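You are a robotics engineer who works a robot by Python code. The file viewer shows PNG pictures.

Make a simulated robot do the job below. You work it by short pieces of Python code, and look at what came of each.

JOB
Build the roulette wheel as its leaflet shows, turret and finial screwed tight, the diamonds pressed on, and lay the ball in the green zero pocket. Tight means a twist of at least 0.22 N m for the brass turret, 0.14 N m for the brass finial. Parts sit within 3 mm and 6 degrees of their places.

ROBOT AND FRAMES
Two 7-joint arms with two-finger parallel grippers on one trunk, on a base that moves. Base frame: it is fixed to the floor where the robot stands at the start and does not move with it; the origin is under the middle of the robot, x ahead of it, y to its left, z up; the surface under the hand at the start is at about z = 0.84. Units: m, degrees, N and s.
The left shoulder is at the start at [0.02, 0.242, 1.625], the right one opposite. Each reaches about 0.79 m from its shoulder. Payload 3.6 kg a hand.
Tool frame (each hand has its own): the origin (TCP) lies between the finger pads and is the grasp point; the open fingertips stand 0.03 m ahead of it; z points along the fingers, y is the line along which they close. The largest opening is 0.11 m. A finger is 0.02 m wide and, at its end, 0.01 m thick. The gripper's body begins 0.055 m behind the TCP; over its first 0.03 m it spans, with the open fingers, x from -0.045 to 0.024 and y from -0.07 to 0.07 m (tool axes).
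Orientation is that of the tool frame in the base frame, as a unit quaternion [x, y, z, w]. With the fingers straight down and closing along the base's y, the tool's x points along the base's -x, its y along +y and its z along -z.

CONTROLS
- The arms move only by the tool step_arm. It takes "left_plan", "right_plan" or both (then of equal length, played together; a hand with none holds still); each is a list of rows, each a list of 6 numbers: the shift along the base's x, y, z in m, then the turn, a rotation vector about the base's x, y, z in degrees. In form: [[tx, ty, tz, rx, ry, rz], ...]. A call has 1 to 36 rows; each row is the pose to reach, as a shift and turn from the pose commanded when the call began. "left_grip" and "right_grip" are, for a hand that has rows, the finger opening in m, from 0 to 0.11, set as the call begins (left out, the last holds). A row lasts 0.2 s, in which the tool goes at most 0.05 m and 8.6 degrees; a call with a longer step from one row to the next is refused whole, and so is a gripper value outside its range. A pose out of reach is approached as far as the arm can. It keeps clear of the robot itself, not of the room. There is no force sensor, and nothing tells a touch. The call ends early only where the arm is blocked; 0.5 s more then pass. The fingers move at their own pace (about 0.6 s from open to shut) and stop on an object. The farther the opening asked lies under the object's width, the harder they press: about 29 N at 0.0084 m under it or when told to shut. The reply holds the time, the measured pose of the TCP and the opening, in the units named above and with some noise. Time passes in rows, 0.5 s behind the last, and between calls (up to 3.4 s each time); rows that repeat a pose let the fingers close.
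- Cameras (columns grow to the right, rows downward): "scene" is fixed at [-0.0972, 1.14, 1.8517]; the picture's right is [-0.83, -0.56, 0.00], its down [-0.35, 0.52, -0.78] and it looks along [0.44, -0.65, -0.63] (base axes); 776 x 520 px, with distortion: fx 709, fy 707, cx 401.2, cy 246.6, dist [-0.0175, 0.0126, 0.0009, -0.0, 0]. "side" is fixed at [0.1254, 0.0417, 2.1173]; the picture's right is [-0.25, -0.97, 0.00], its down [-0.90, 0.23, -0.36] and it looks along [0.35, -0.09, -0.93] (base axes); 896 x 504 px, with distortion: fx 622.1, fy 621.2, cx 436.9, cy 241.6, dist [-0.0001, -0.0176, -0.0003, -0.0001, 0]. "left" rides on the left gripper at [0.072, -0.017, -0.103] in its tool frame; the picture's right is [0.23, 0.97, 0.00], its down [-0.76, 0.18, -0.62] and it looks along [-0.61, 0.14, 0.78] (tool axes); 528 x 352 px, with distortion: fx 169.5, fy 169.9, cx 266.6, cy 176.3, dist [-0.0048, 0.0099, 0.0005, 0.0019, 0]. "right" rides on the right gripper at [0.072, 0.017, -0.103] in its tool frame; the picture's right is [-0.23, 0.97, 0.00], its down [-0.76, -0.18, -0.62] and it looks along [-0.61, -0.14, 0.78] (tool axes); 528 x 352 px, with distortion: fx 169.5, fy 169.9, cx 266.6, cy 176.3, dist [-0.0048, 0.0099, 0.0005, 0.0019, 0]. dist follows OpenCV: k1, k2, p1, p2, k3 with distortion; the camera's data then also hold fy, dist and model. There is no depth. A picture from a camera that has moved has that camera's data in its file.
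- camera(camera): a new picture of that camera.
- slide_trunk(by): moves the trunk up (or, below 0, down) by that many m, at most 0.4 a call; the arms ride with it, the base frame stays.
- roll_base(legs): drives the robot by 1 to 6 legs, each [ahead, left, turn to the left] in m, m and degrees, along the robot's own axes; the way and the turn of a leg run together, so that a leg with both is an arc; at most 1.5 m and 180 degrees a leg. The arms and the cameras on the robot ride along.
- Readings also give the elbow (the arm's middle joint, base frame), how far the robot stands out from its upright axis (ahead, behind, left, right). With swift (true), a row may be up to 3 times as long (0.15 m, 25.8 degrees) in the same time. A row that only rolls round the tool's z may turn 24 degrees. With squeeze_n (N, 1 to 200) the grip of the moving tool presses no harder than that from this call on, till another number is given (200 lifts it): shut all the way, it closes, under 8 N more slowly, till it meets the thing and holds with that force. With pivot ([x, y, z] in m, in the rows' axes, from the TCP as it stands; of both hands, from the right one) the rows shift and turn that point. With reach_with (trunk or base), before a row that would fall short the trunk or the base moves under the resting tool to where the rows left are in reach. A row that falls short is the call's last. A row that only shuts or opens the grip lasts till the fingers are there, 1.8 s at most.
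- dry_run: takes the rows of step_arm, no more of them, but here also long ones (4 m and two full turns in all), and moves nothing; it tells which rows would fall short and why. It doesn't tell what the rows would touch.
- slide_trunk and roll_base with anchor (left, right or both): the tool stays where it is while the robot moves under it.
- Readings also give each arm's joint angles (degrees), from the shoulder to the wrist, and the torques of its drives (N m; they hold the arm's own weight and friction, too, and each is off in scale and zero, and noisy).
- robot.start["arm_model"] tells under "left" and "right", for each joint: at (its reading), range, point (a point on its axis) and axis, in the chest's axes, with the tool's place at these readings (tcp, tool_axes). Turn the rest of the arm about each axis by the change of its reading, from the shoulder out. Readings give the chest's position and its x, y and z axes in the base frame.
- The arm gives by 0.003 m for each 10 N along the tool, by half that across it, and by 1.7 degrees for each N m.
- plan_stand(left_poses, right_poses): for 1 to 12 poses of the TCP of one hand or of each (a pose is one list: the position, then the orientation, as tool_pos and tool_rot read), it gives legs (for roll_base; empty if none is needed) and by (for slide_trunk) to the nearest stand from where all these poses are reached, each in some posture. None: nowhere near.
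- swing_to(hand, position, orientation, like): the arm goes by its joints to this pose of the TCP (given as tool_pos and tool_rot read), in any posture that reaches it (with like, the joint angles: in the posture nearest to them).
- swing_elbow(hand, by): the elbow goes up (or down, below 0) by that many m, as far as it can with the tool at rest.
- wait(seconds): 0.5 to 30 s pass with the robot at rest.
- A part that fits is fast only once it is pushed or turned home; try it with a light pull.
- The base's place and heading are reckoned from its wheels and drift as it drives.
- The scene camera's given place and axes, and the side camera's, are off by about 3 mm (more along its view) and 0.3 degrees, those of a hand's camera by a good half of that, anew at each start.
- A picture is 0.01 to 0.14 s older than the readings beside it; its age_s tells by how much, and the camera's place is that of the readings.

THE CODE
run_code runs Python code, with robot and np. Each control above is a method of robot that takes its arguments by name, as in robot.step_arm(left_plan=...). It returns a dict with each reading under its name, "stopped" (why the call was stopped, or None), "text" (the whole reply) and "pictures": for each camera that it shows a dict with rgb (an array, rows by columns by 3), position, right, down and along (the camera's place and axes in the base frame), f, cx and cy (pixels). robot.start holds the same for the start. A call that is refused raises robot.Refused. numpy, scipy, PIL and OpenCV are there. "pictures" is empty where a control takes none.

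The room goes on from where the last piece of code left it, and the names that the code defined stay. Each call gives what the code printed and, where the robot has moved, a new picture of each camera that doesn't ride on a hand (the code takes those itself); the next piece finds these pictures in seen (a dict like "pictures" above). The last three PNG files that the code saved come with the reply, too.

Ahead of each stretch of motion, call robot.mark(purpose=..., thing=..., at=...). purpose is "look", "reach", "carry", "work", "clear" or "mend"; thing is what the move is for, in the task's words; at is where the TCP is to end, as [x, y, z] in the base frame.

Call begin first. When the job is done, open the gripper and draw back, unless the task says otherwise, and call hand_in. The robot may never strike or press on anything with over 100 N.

Request:
begin()

```text
The code runs in /workdir/runs/start0.
t: 0.0
left_tool_pos: [0.3456, 0.0466, 1.1525]
left_tool_rot: [0.0, 1.0, 0.0, 0.0]
left_gripper_width: 0.1098
left_joint angles: [10.5, -4.8, -31.9, 88.0, 44.5, -123.5, 75.3]
left_joint torques: [7.28, -4.92, 0.26, 5.78, -0.02, 0.08, 0.14]
left_elbow: [0.1013, 0.2004, 1.3268]
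right_tool_pos: [0.4027, -0.2928, 1.1613]
right_tool_rot: [0.0, 1.0, 0.0, 0.0]
right_gripper_width: 0.1102
right_joint angles: [15.0, -8.5, 19.1, 88.0, 124.2, 123.5, 118.3]
right_joint torques: [10.55, -0.81, -2.3, 5.7, 0.08, 0.05, -0.02]
right_elbow: [0.1256, -0.2057, 1.3328]
trunk travel left (down, up): [-0.738, 0.025]
robot x, y, heading: [0.0018, -0.0026, 0.3]
stands out: [0.46, 0.27, 0.3, 0.362]
chest position: [0.0012, -0.0, 1.6246]
chest axes: [[1.0, 0.0, -0.0003], [0.0, 1.0, 0.0001], [0.0003, -0.0001, 1.0]]
at 0 s; pictures: scene, side
```

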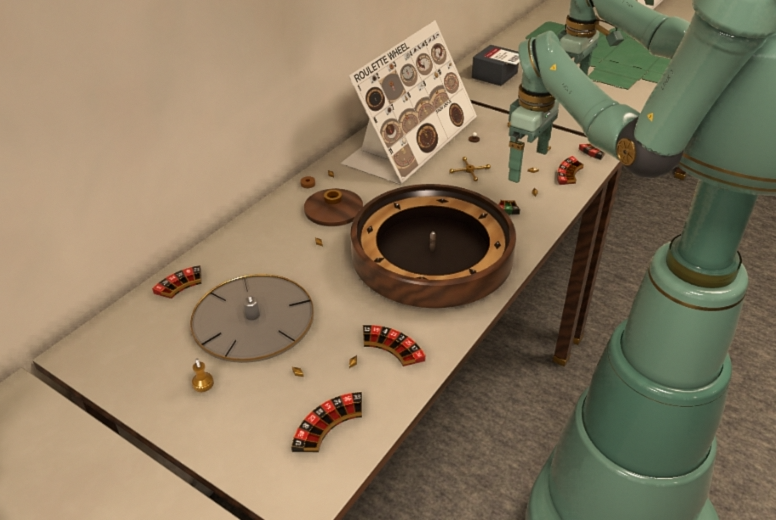

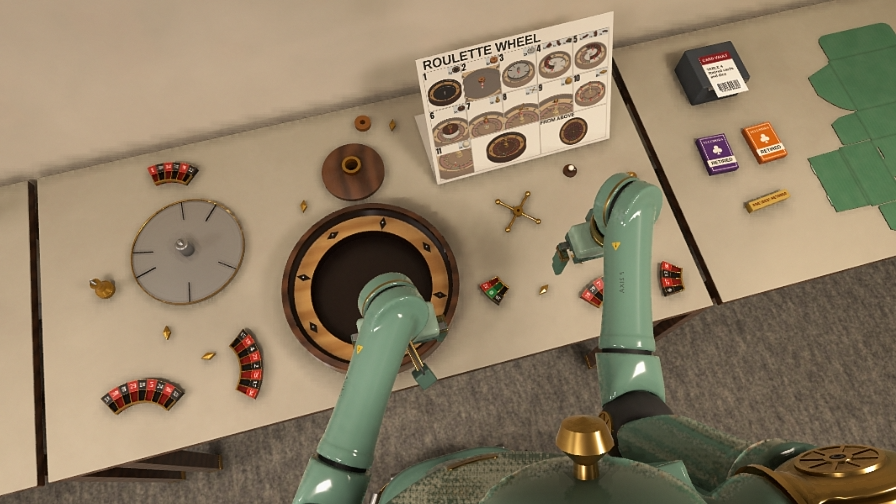

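```python
import numpy as np, cv2, json, os
from PIL import Image
print(os.getcwd())
print(robot.start.keys())
print(robot.start['arm_model'])
P={}
for c in ['scene','side','left','right']:
    r=robot.camera(camera=c)
    p=r['pictures'][c]; P[c]=p
    print(c,{k:v for k,v in p.items() if k!='rgb'})
    Image.fromarray(p['rgb']).save(f'{c}0.png')
im=Image.fromarray(P['side']['rgb']).crop((400,0,630,195)).resize((1380,1170),Image.BICUBIC); im.save('leaf.png')
Image.fromarray(P['left']['rgb']).resize((1056,704),Image.BICUBIC).save('l.png')
Image.fromarray(P['right']['rgb']).resize((1056,704),Image.BICUBIC).save('r.png')
```

```text
/workdir/runs/start0
dict_keys(['stopped', 'text', 't', 'left_tool_pos', 'left_tool_rot', 'left_gripper_width', 'left_joint angles', 'left_joint torques', 'left_elbow', 'right_tool_pos', 'right_tool_rot', 'right_gripper_width', 'right_joint angles', 'right_joint torques', 'right_elbow', 'trunk travel left (down, up)', 'robot x, y, heading', 'stands out', 'chest position', 'chest axes', 'pictures', 'arm_model'])
{'left': {'at': [10.46, -4.77, -31.85, 88.03, 44.47, -123.49, 75.33], 'range': [[-66.0, 170.0], [-23.0, 147.0], [-147.0, 147.0], [2.0, 144.0], [-164.0, 164.0], [-164.0, 164.0], [-172.0, 172.0]], 'point': [[0.0195, 0.1738, 0.0002], [0.0195, 0.2418, 0.0002], [0.0365, 0.234, -0.0915], [0.1002, 0.2005, -0.2997], [0.1814, 0.1499, -0.3134], [0.3445, 0.0464, -0.2813], [0.3445, 0.0464, -0.3363]], 'axis': [[0.0, -1.0, 0.0001], [0.9833, 0.0, 0.1818], [-0.1811, 0.0833, 0.9799], [-0.5318, -0.8465, -0.0264], [-0.833, 0.5285, -0.1638], [-0.8378, -0.2192, 0.5], [-0.0002, 0.0002, 1.0]], 'slides': [False, False, False, False, False, False, False], 'tcp': [0.3446, 0.0464, -0.4713], 'tool_axes': [[-1.0, 0.0, -0.0002], [0.0001, 1.0, -0.0002], [0.0002, -0.0002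, -1.0]]}, 'right': {'at': [14.99, -8.49, 19.05, 87.97, 124.21, 123.53, 118.25], 'range': [[-66.0, 170.0], [-23.0, 147.0], [-147.0, 147.0], [2.0, 144.0], [-164.0, 164.0], [-164.0, 164.0], [-172.0, 172.0]], 'point': [[0.0195, -0.1736, 0.0003], [0.0195, -0.2416, 0.0003], [0.0435, -0.2278, -0.0891], [0.1264, -0.205, -0.292], [0.219, -0.2296, -0.3049], [0.4019, -0.2917, -0.2727], [0.4019, -0.2917, -0.3277]], 'axis': [[0.0, -1.0, 0.0001], [-0.9659, 0.0, -0.259], [0.2562, 0.1476, -0.9553], [-0.2791, -0.9349, -0.2193], [0.934, -0.3174, 0.1642], [0.7628, 0.4102, -0.4998], [0.0003, 0.0003, -1.0]], 'slides': [False, False, False, False, False, False, False], 'tcp': [0.402, -0.2917, -0.4627], 'tool_axes': [[-1.0, -0.0002, -0.0003], [-0.0002, 1.0, 0.0003], [0.0003, 0.0003, -1.0]]}}
scene {'position': array([-0.0972,  1.14  ,  1.8517]), 'right': array([-0.8274, -0.5616,  0.    ]), 'down': array([-0.3517,  0.5182, -0.7796]), 'along': array([ 0.4378, -0.645 , -0.6263]), 'f': 709.0, 'cx': 401.2, 'cy': 246.6, 'fy': 707.0, 'dist': array([-0.0175,  0.0126,  0.0009, -0.    ,  0.    ]), 'model': 'radial', 'age_s': 0.105}
side {'position': array([0.1254, 0.0417, 2.1173]), 'right': array([-0.2522, -0.9677,  0.    ]), 'down': array([-0.9012,  0.2349, -0.3642]), 'along': array([ 0.3524, -0.0919, -0.9313]), 'f': 622.1, 'cx': 436.9, 'cy': 241.6, 'fy': 621.2, 'dist': array([-0.0001, -0.0176, -0.0003, -0.0001,  0.    ]), 'model': 'radial', 'age_s': 0.065}
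left {'position': array([0.2736, 0.0281, 1.2562]), 'right': array([-0.2278,  0.9737,  0.0012]), 'down': array([0.7612, 0.1773, 0.6238]), 'along': array([ 0.6072,  0.1431, -0.7815]), 'f': 169.5, 'cx': 266.6, 'cy': 176.3, 'fy': 169.9, 'dist': array([-0.0048,  0.0099,  0.0005,  0.0019,  0.    ]), 'model': 'radial', 'age_s': 0.048}
right {'position': array([ 0.3293, -0.2746,  1.2654]), 'right': array([ 2.267e-01,  9.740e-01, -9.000e-04]), 'down': array([ 0.7621, -0.1768,  0.623 ]), 'along': array([ 0.6066, -0.1419, -0.7822]), 'f': 169.5, 'cx': 266.6, 'cy': 176.3, 'fy': 169.9, 'dist': array([-0.0048,  0.0099,  0.0005,  0.0019,  0.    ]), 'model': 'radial', 'age_s': 0.054}
at 0 s; pictures: leaf.png, l.png, r.png
```

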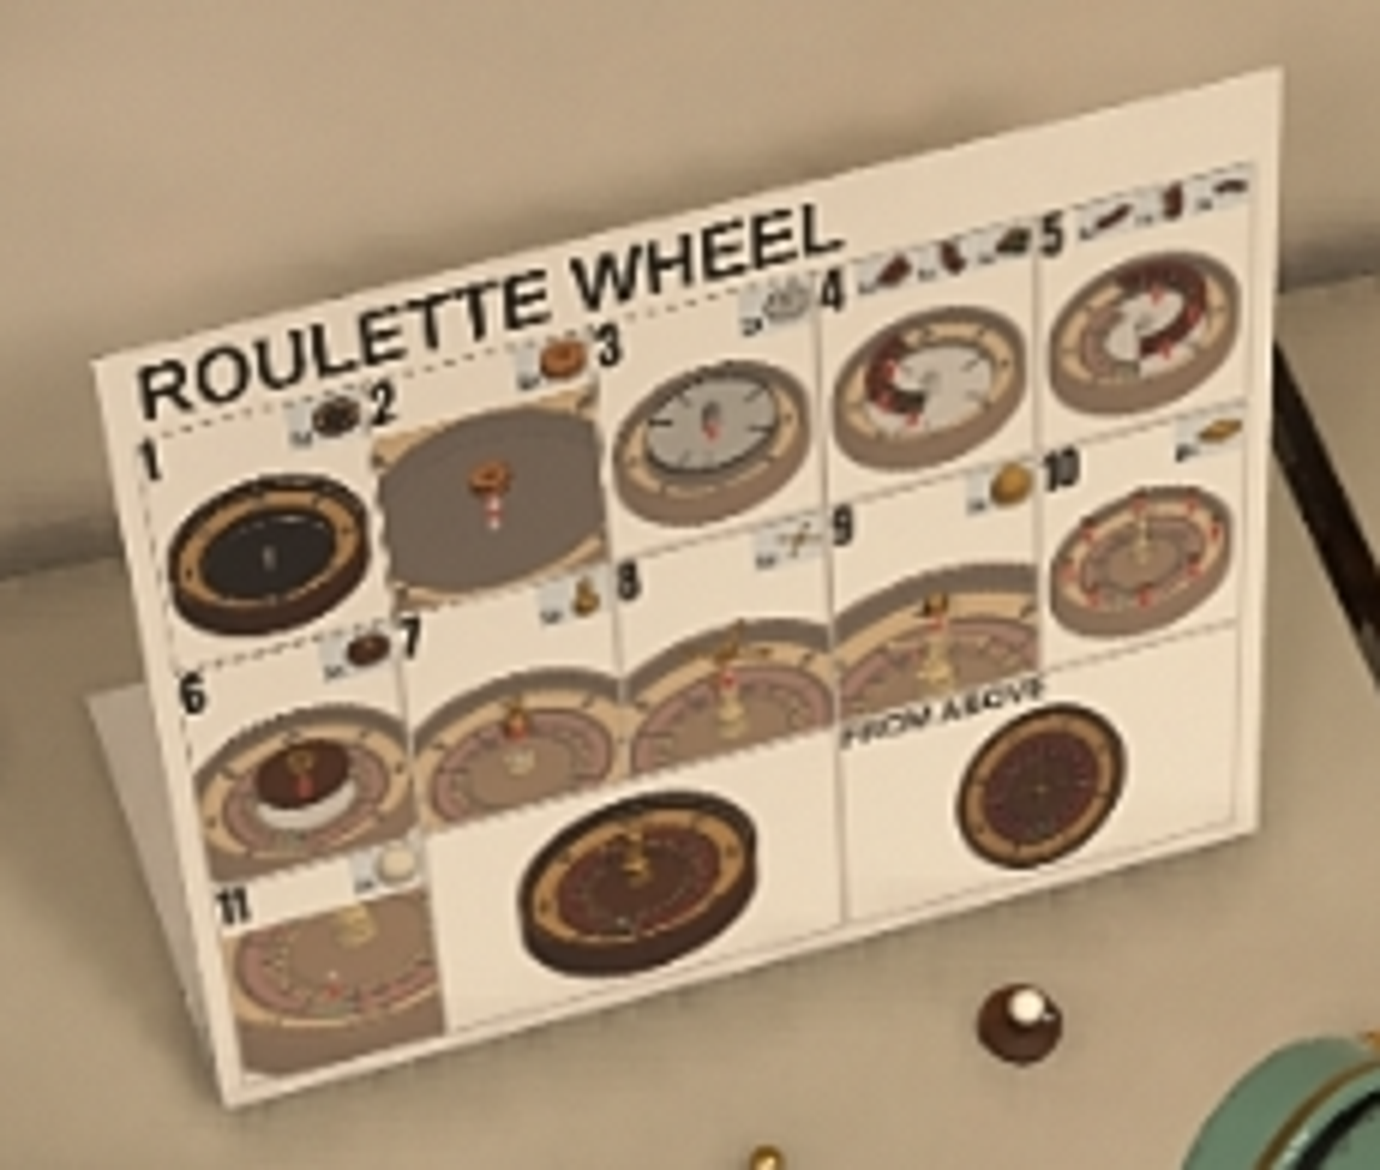

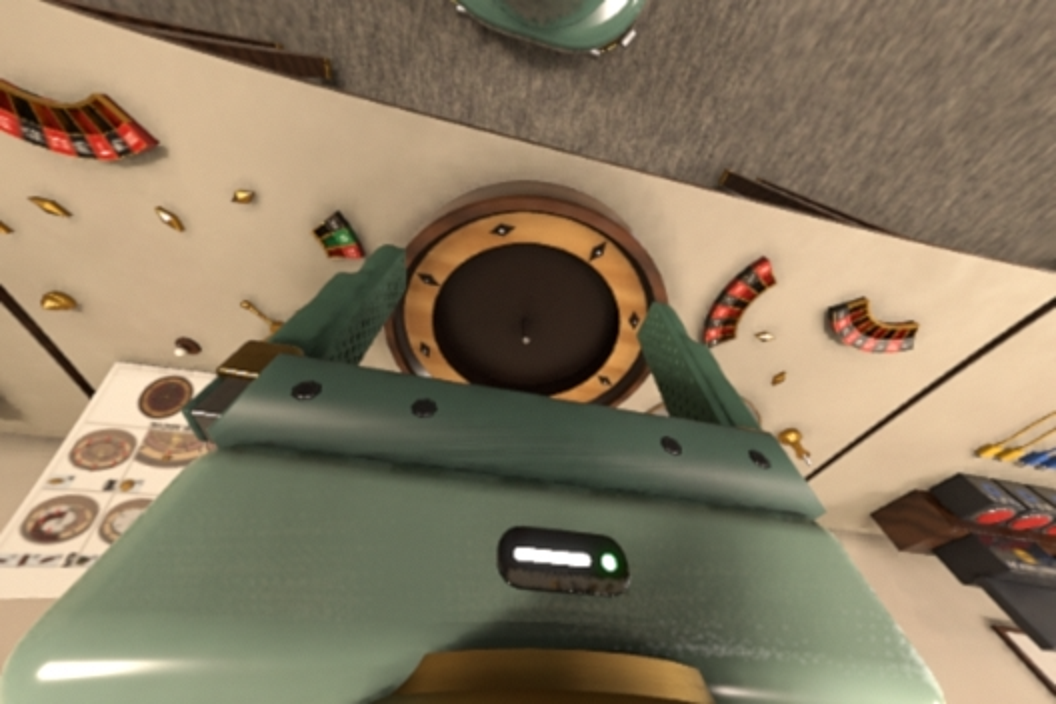

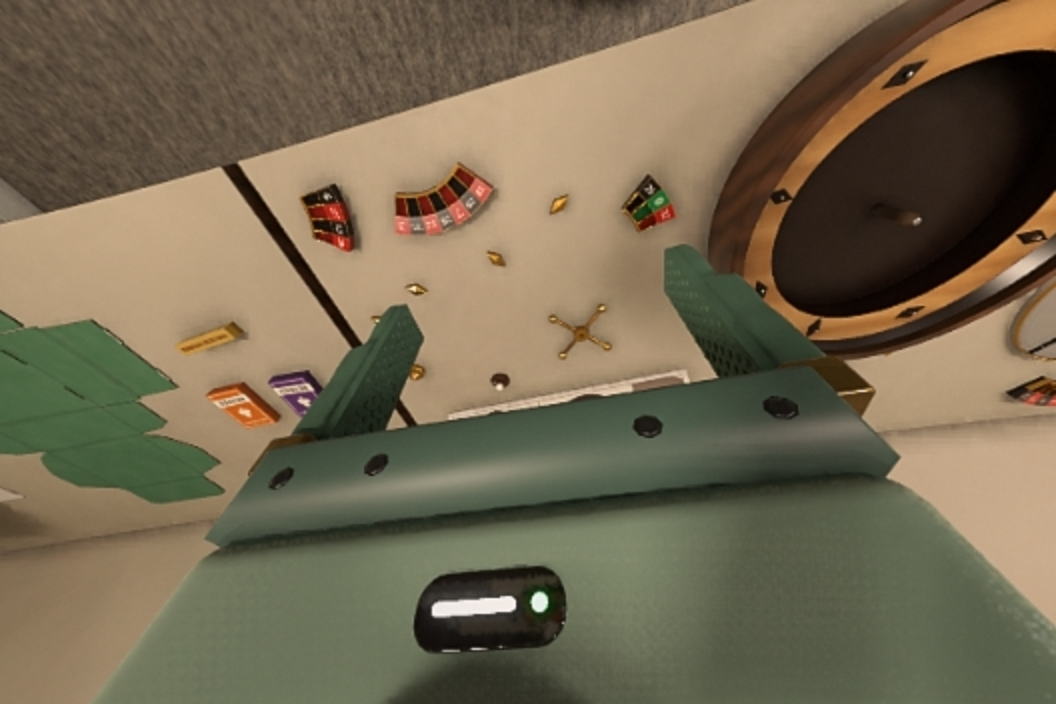

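```python
from scipy.spatial.transform import Rotation as Rot
def grab(c,n=6):
    acc=None;pos=[];ps=[]
    for i in range(n):
        p=robot.camera(camera=c)['pictures'][c]
        acc=p['rgb'].astype(float) if acc is None else acc+p['rgb']
        ps.append(p)
    q=dict(ps[-1]); q['rgb']=(acc/n).clip(0,255).astype(np.uint8); q['rgbf']=acc/n
    for k in ['position','right','down','along']:
        q[k]=np.mean([x[k] for x in ps],0)
    R=np.array([q['right'],q['down'],q['along']]); u,s,vt=np.linalg.svd(R); R=u@vt
    q['right'],q['down'],q['along']=R
    q['name']=c
    return q
def Kof(p): return np.array([[p['f'],0,p['cx']],[0,p.get('fy',p['f']),p['cy']],[0,0,1.]])
def Rof(p): return np.array([p['right'],p['down'],p['along']])
def proj(p,X):
    X=np.asarray(X,float); sh=X.shape[:-1]
    Y=(X.reshape(-1,3)-p['position'])@Rof(p).T
    x=Y[:,0]/Y[:,2]; y=Y[:,1]/Y[:,2]
    k1,k2,p1,p2,k3=p['dist']; r2=x*x+y*y; rad=1+k1*r2+k2*r2**2+k3*r2**3
    xd=x*rad+2*p1*x*y+p2*(r2+2*x*x); yd=y*rad+p1*(r2+2*y*y)+2*p2*x*y
    return np.stack([p['f']*xd+p['cx'],p['fy']*yd+p['cy']],-1).reshape(sh+(2,))
def ray(p,uv):
    uv=np.asarray(uv,float); sh=uv.shape[:-1]
    n=cv2.undistortPointsIter(uv.reshape(-1,1,2),Kof(p),np.asarray(p['dist'],float),None,None,(3,50,1e-10)).reshape(-1,2)
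    d=np.c_[n,np.ones(len(n))]@Rof(p); d/=np.linalg.norm(d,axis=1)[:,None]
    return d.reshape(sh+(3,))
def hit(p,uv,z):
    d=ray(p,uv); t=(z-p['position'][2])/d[...,2]
    return p['position']+d*t[...,None]
def tri(obs):
    A=np.zeros((3,3));b=np.zeros(3)
    for p,uv in obs:
        d=ray(p,uv); M=np.eye(3)-np.outer(d,d); A+=M; b+=M@p['position']
    X=np.linalg.solve(A,b)
    return X,[np.round(proj(p,X)-uv,2) for p,uv in obs]
def zoom(p,box,s=6,name=None,grid=10,gamma=1.0,pts=None):
    # box in pixel index coords; labels give original pixel coords
    u0,v0,u1,v1=box
    W=int((u1-u0)*s);H=int((v1-v0)*s)
    mu,mv=np.meshgrid(u0+np.arange(W)/s,v0+np.arange(H)/s)
    src=p.get('rgbf',p['rgb']).astype(np.float32)
    im=cv2.remap(src,mu.astype(np.float32),mv.astype(np.float32),cv2.INTER_CUBIC)
    im=(255*(im.clip(0,255)/255)**gamma).astype(np.uint8).copy()
    if grid:
        for u in range(int(np.ceil(u0/grid)*grid),int(u1),grid):
            x=int((u-u0)*s); cv2.line(im,(x,0),(x,8),(0,0,255),1); cv2.putText(im,str(u),(x+2,18),0,0.4,(0,0,255),1)
            for v in range(int(np.ceil(v0/grid)*grid),int(v1),grid):
                cv2.circle(im,(x,int((v-v0)*s)),1,(0,255,255),-1)
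        for v in range(int(np.ceil(v0/grid)*grid),int(v1),grid):
            y=int((v-v0)*s); cv2.line(im,(0,y),(8,y),(0,0,255),1); cv2.putText(im,str(v),(10,y+4),0,0.4,(0,0,255),1)
    if pts is not None:
        for q in np.asarray(pts).reshape(-1,2):
            cv2.circle(im,(int(round((q[0]-u0)*s)),int(round((q[1]-v0)*s))),1,(0,255,0),-1)
    if name: Image.fromarray(im).save(name)
    return im
def ortho(p,cx,cy,z,half,res=0.0005,name=None,grid=0.02,gamma=1.0,pts=None,hy=None):
    # top view: image up = +x, image left = +y
    hy=hy or half
    H=int(2*half/res);W=int(2*hy/res)
    jj,ii=np.meshgrid(np.arange(W),np.arange(H))
    X=np.stack([cx+half-ii*res,cy+hy-jj*res,np.full(ii.shape,z)],-1)
    uv=proj(p,X).astype(np.float32)
    src=p.get('rgbf',p['rgb']).astype(np.float32)
    im=cv2.remap(src,uv[...,0],uv[...,1],cv2.INTER_CUBIC)
    im=(255*(im.clip(0,255)/255)**gamma).astype(np.uint8).copy()
    if grid:
        xs=np.arange(np.ceil((cx-half)/grid),(cx+half)/grid)*grid; ys=np.arange(np.ceil((cy-hy)/grid),(cy+hy)/grid)*grid
        for x in xs:
            i=int(round((cx+half-x)/res)); cv2.putText(im,'%.3f'%x if grid<0.01 else '%.2f'%x,(2,i+4),0,0.4,(0,0,255),1)
            for y in ys:
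                j=int(round((cy+hy-y)/res)); cv2.circle(im,(j,i),1,(0,255,255),-1)
        for y in ys:
            j=int(round((cy+hy-y)/res)); cv2.putText(im,'%.3f'%y if grid<0.01 else '%.2f'%y,(j-16,12),0,0.4,(0,0,255),1)
    if pts is not None:
        for q in np.asarray(pts).reshape(-1,np.asarray(pts).shape[-1]):
            cv2.circle(im,(int(round((cy+hy-q[1])/res)),int(round((cx+half-q[0])/res))),1,(0,255,0),-1)
    if name: Image.fromarray(im).save(name)
    return im
def save(im,name): Image.fromarray(im).save(name)
S0={c:grab(c,10) for c in ['scene','side','left','right']}
zoom(S0['side'],(70,100,470,440),3.5,'a.png',grid=20)
zoom(S0['scene'],(140,140,530,470),3.5,'b.png',grid=20)
zoom(S0['scene'],(335,10,625,230),5,'c.png',grid=20)
```

```text
at 0 s; pictures: a.png, b.png, c.png
```

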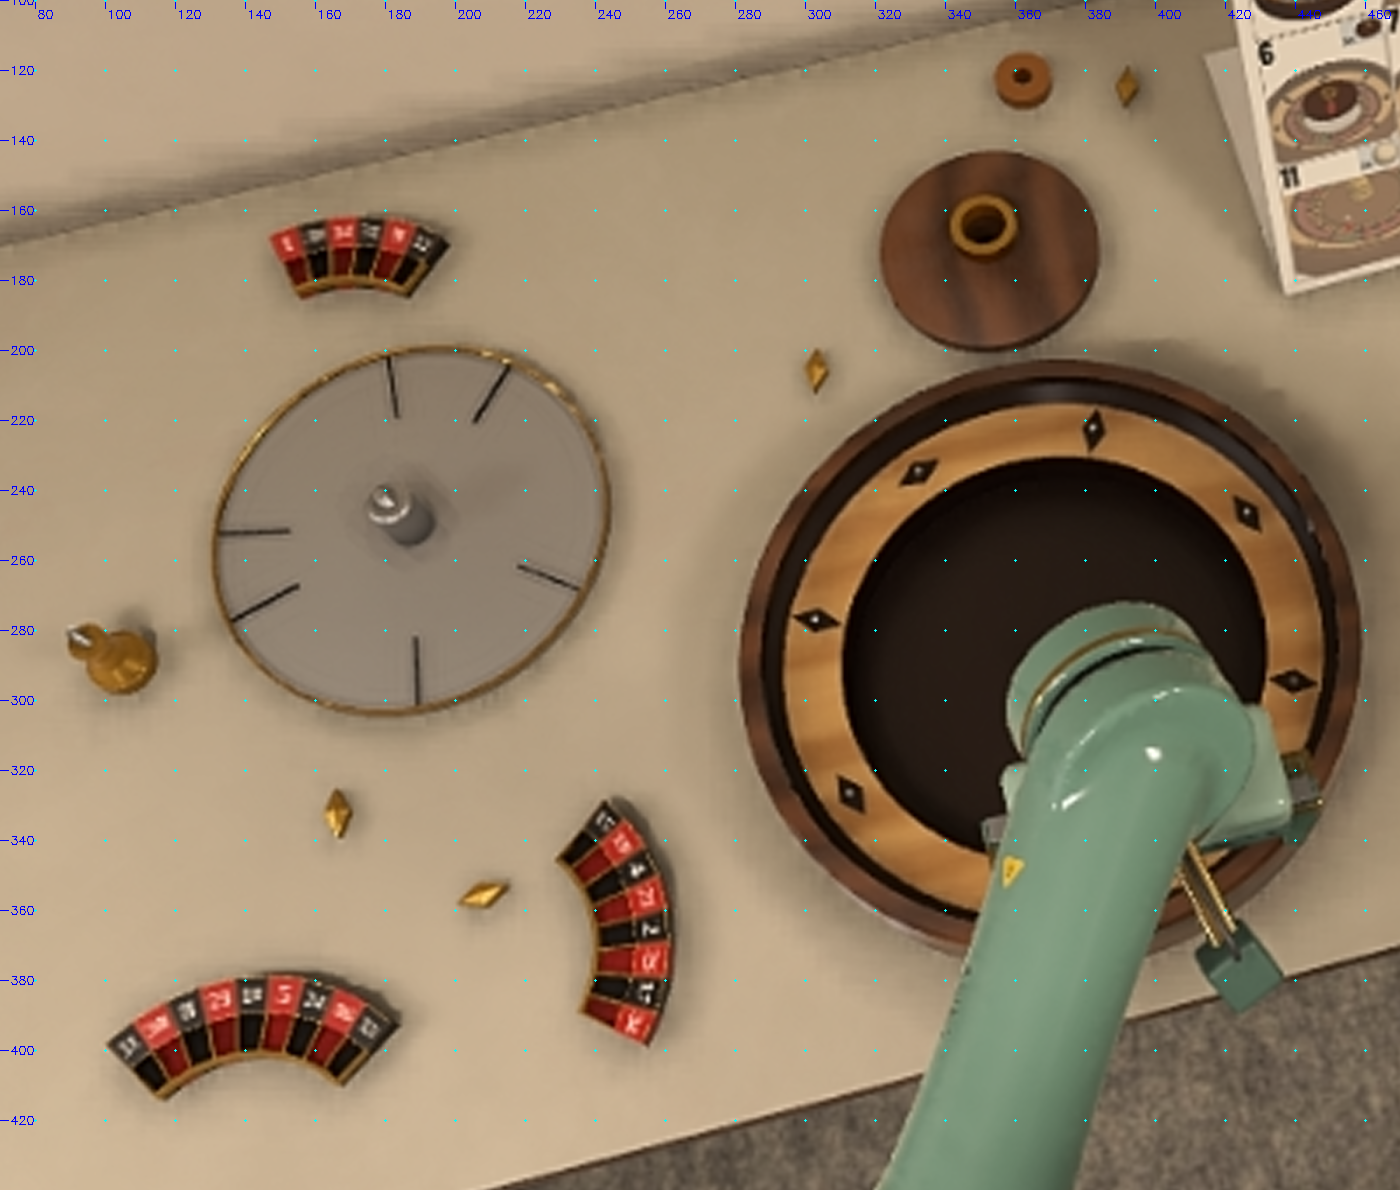

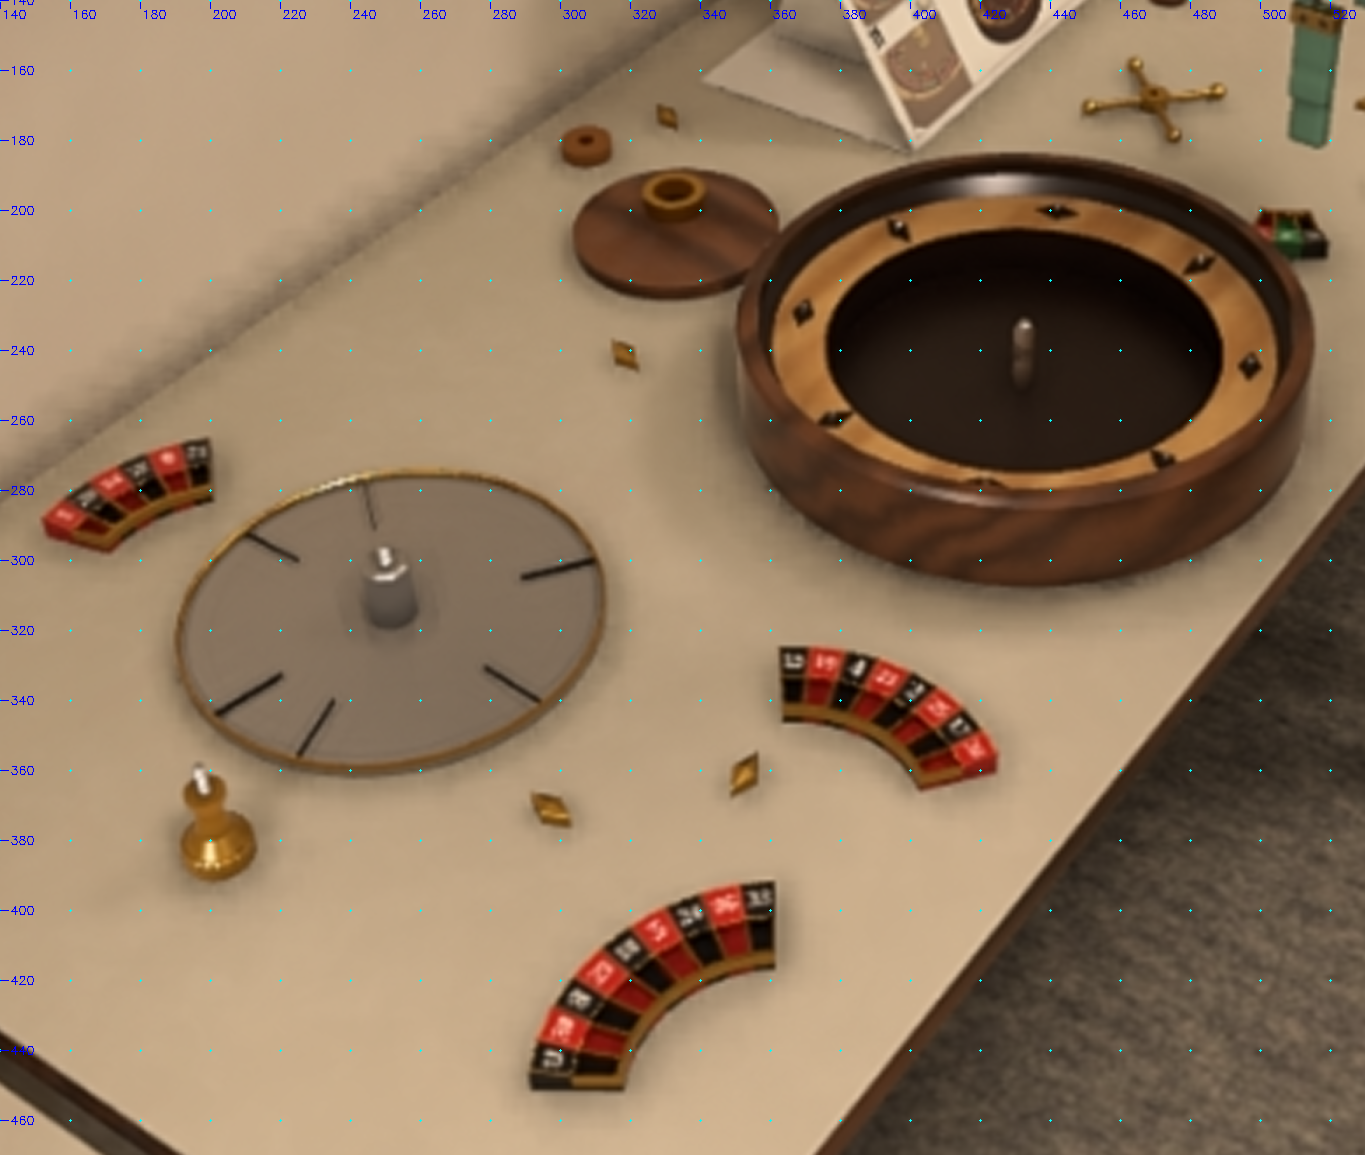

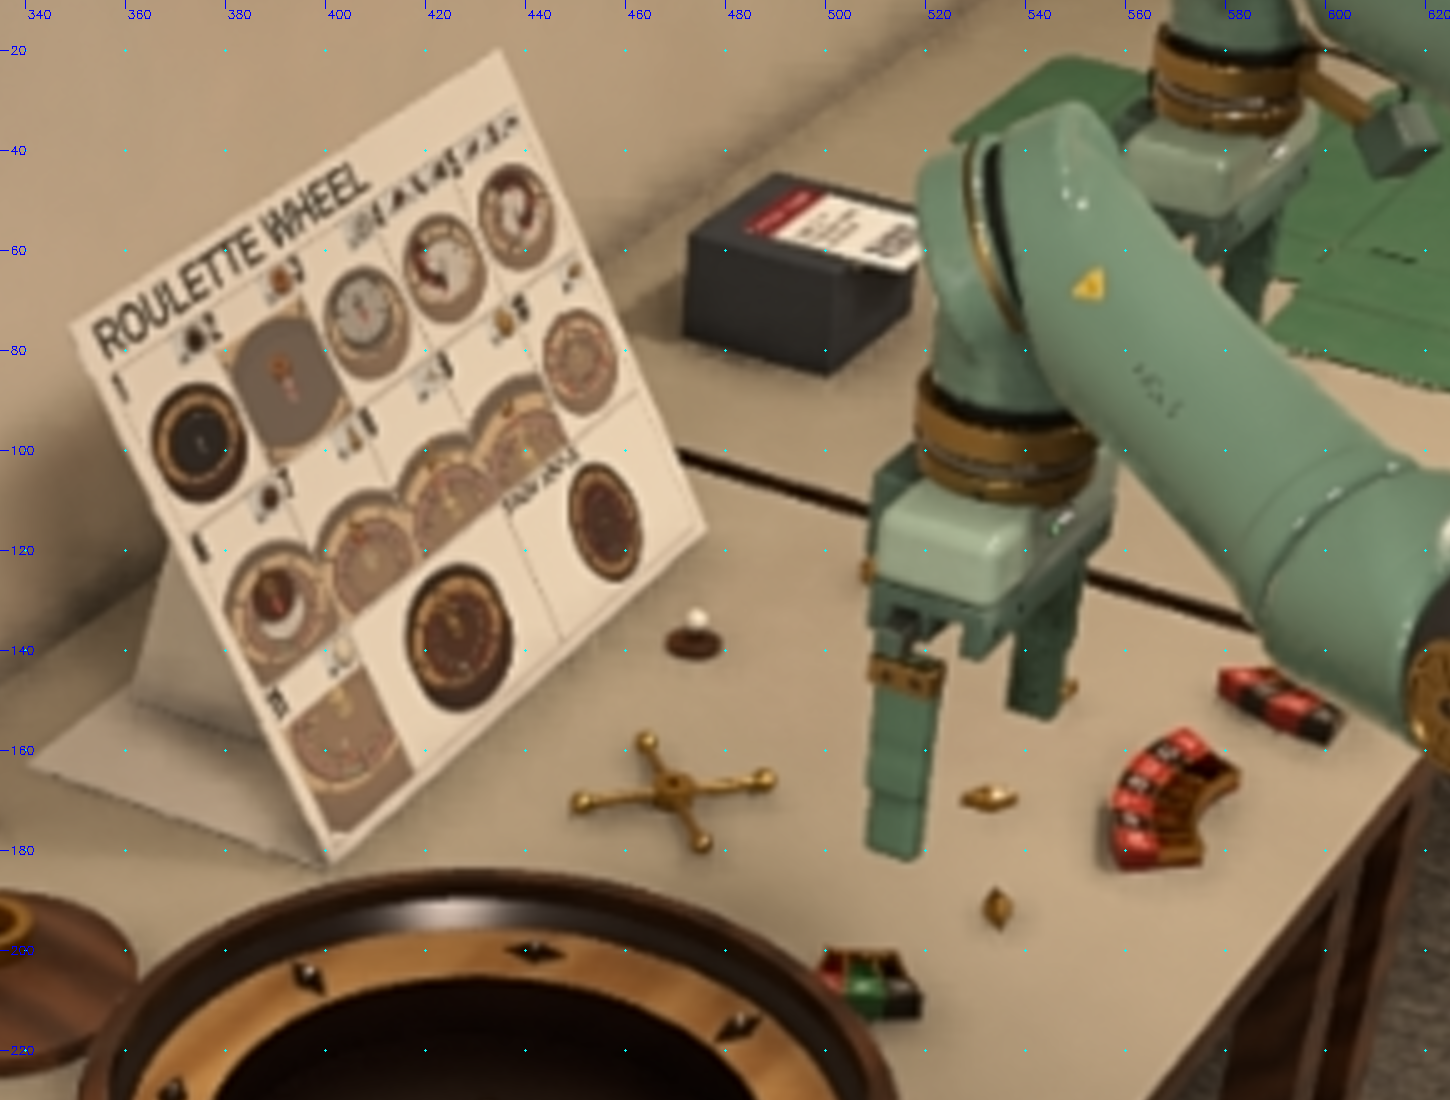

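```python
def rectify(p,corners,W,H):
    Hm=cv2.getPerspectiveTransform(np.float32([[0,0],[W,0],[W,H],[0,H]]),np.float32(corners))
    return cv2.warpPerspective(p['rgbf'].astype(np.float32),Hm,(W,H),flags=cv2.INTER_LANCZOS4|cv2.WARP_INVERSE_MAP).clip(0,255).astype(np.uint8)
cs=[[415.0,59.5],[613.3,10.5],[609.0,138.3],[437.3,184.3]]
im=rectify(S0['side'],cs,1500,1060); 
bl=cv2.GaussianBlur(im,(0,0),6); save(cv2.addWeighted(im,1.8,bl,-0.8,0),'a.png')
zoom(S0['side'],(470,140,720,330),5.5,'b.png',grid=10)
zoom(S0['right'],(130,60,390,220),5.5,'c.png',grid=10)
```

```text
at 0 s; pictures: a.png, b.png, c.png
```

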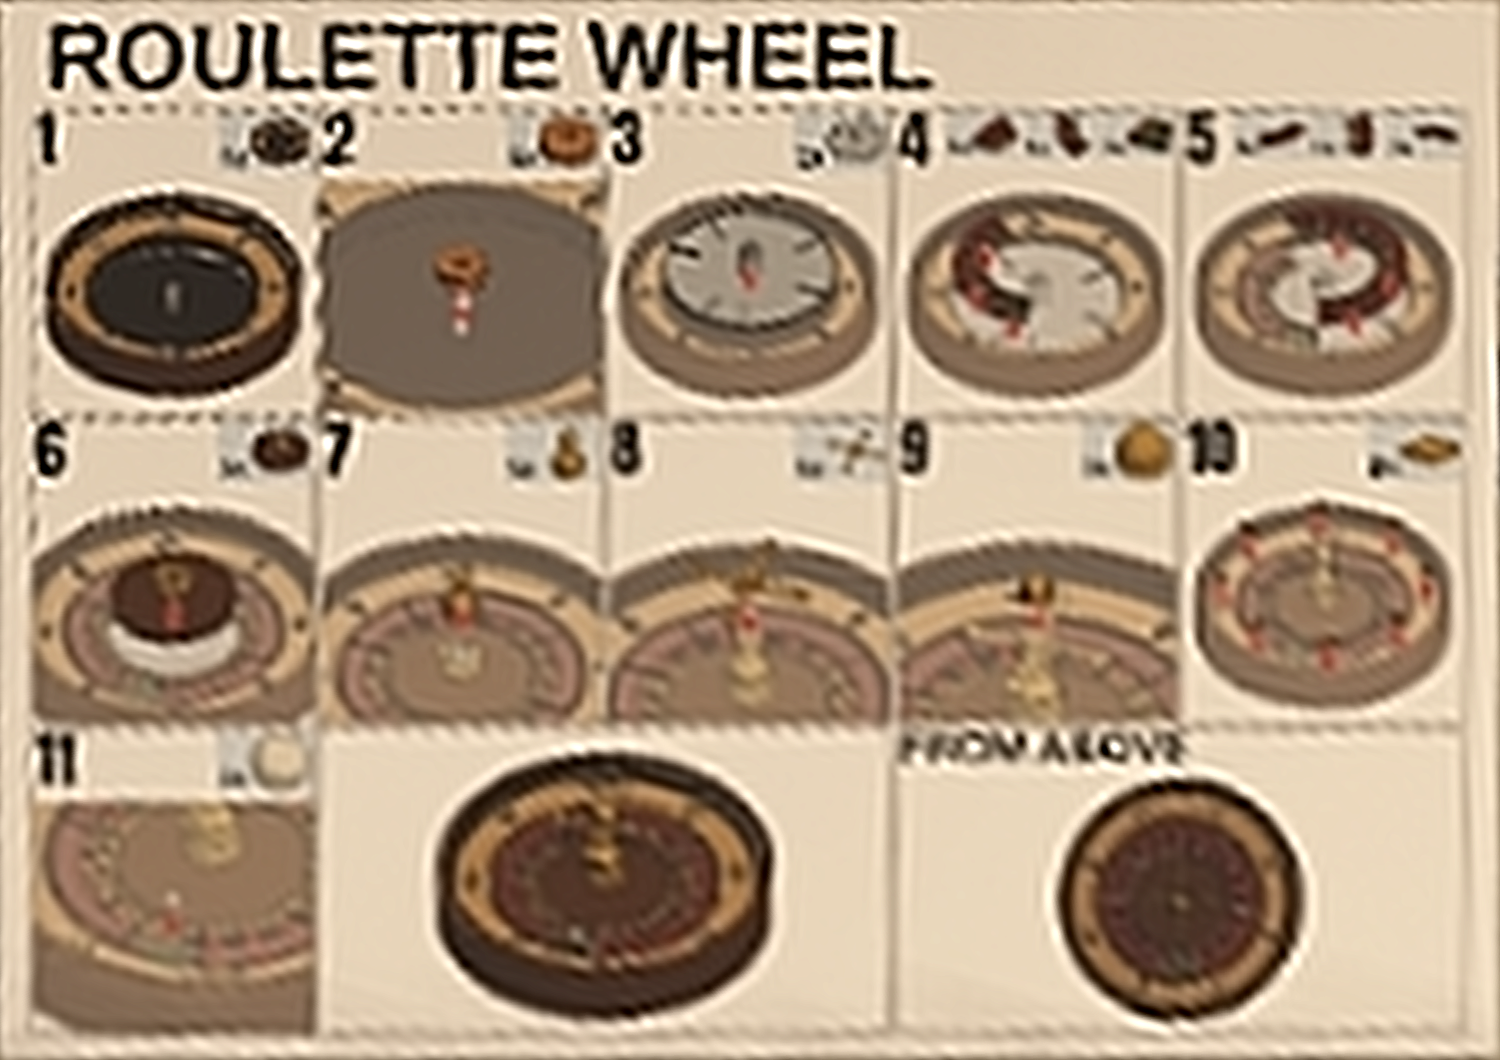

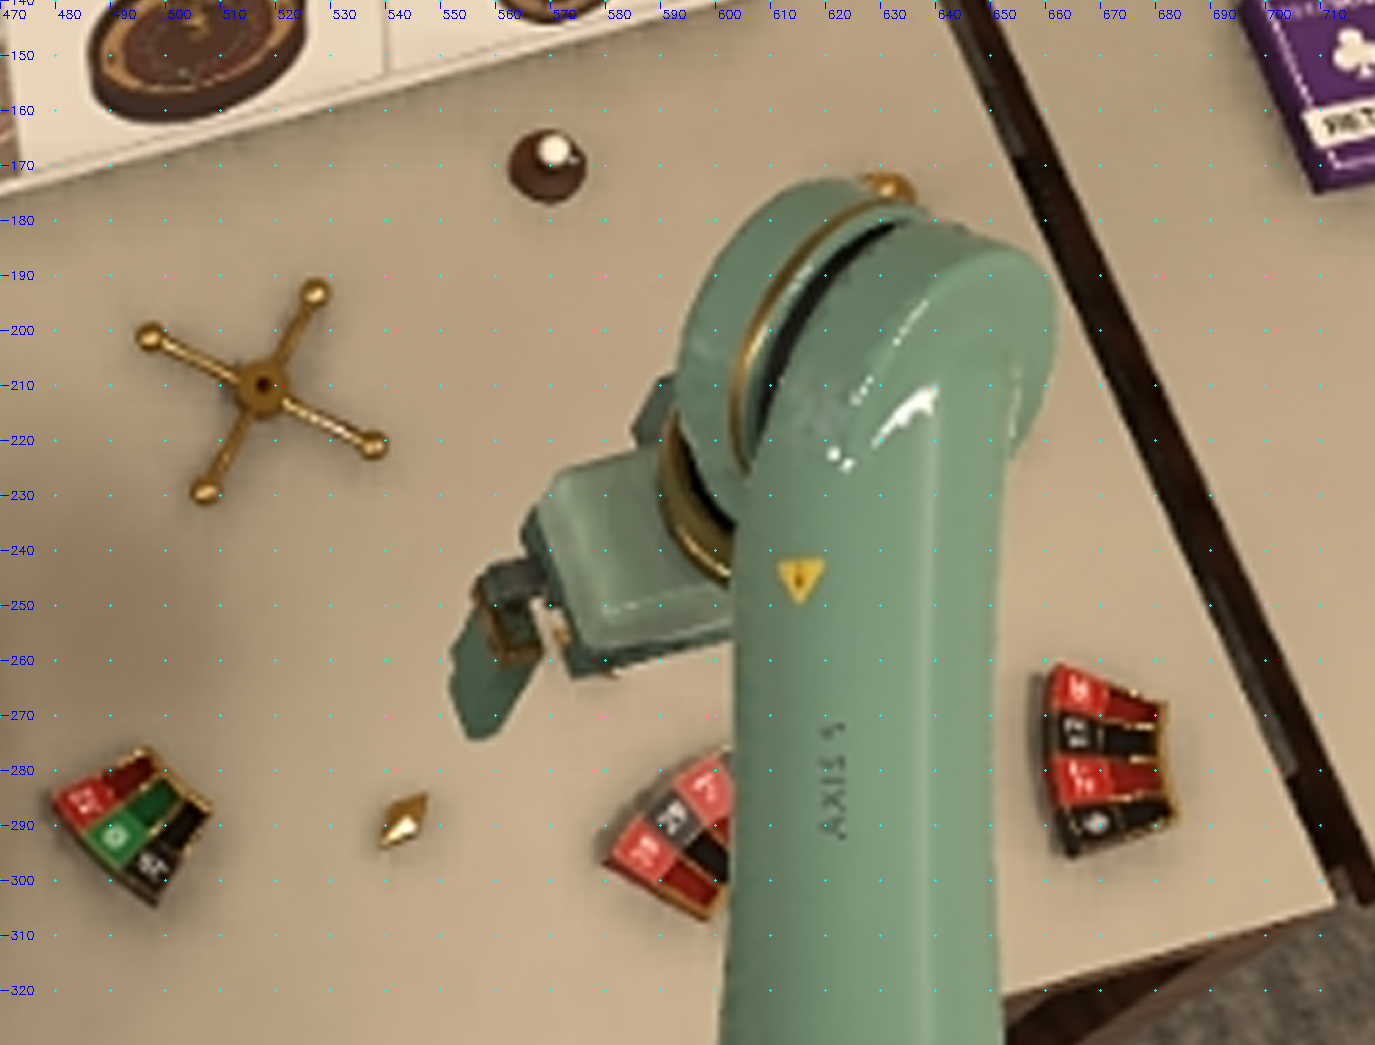

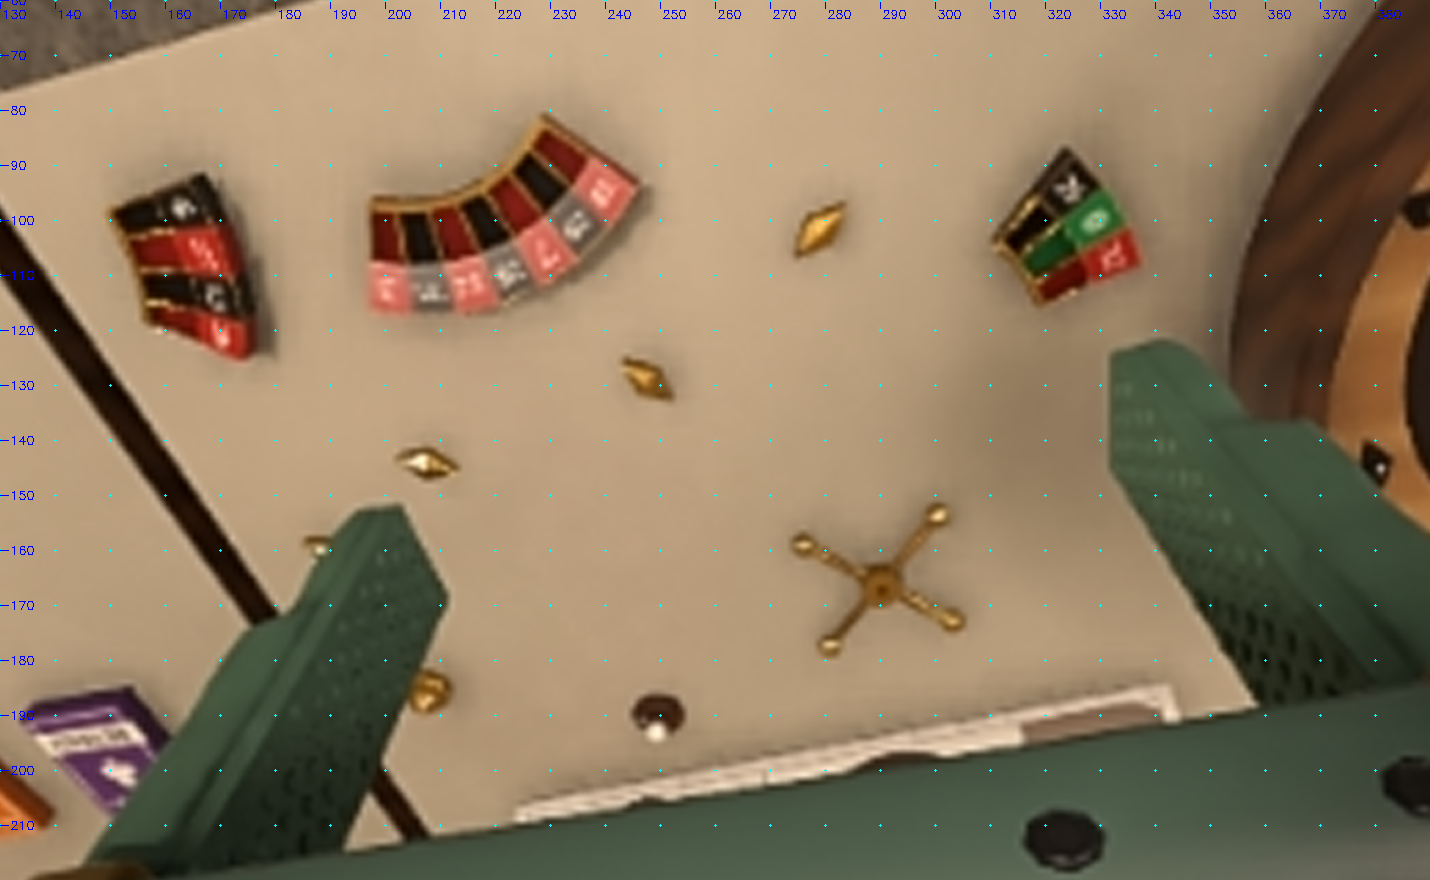

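```python
ortho(S0['side'],0.52,0.10,0.84,0.32,res=0.001,name='a.png',grid=0.05,hy=0.8)
ortho(S0['scene'],0.52,0.10,0.84,0.32,res=0.001,name='b.png',grid=0.05,hy=0.8)
a=ortho(S0['left'],0.52,0.10,0.84,0.32,res=0.001,grid=0.05,hy=0.8)
b=ortho(S0['right'],0.52,0.10,0.84,0.32,res=0.001,grid=0.05,hy=0.8)
save(np.vstack([a,b]),'c.png')
```

```text
at 0 s; pictures: a.png, b.png, c.png
```

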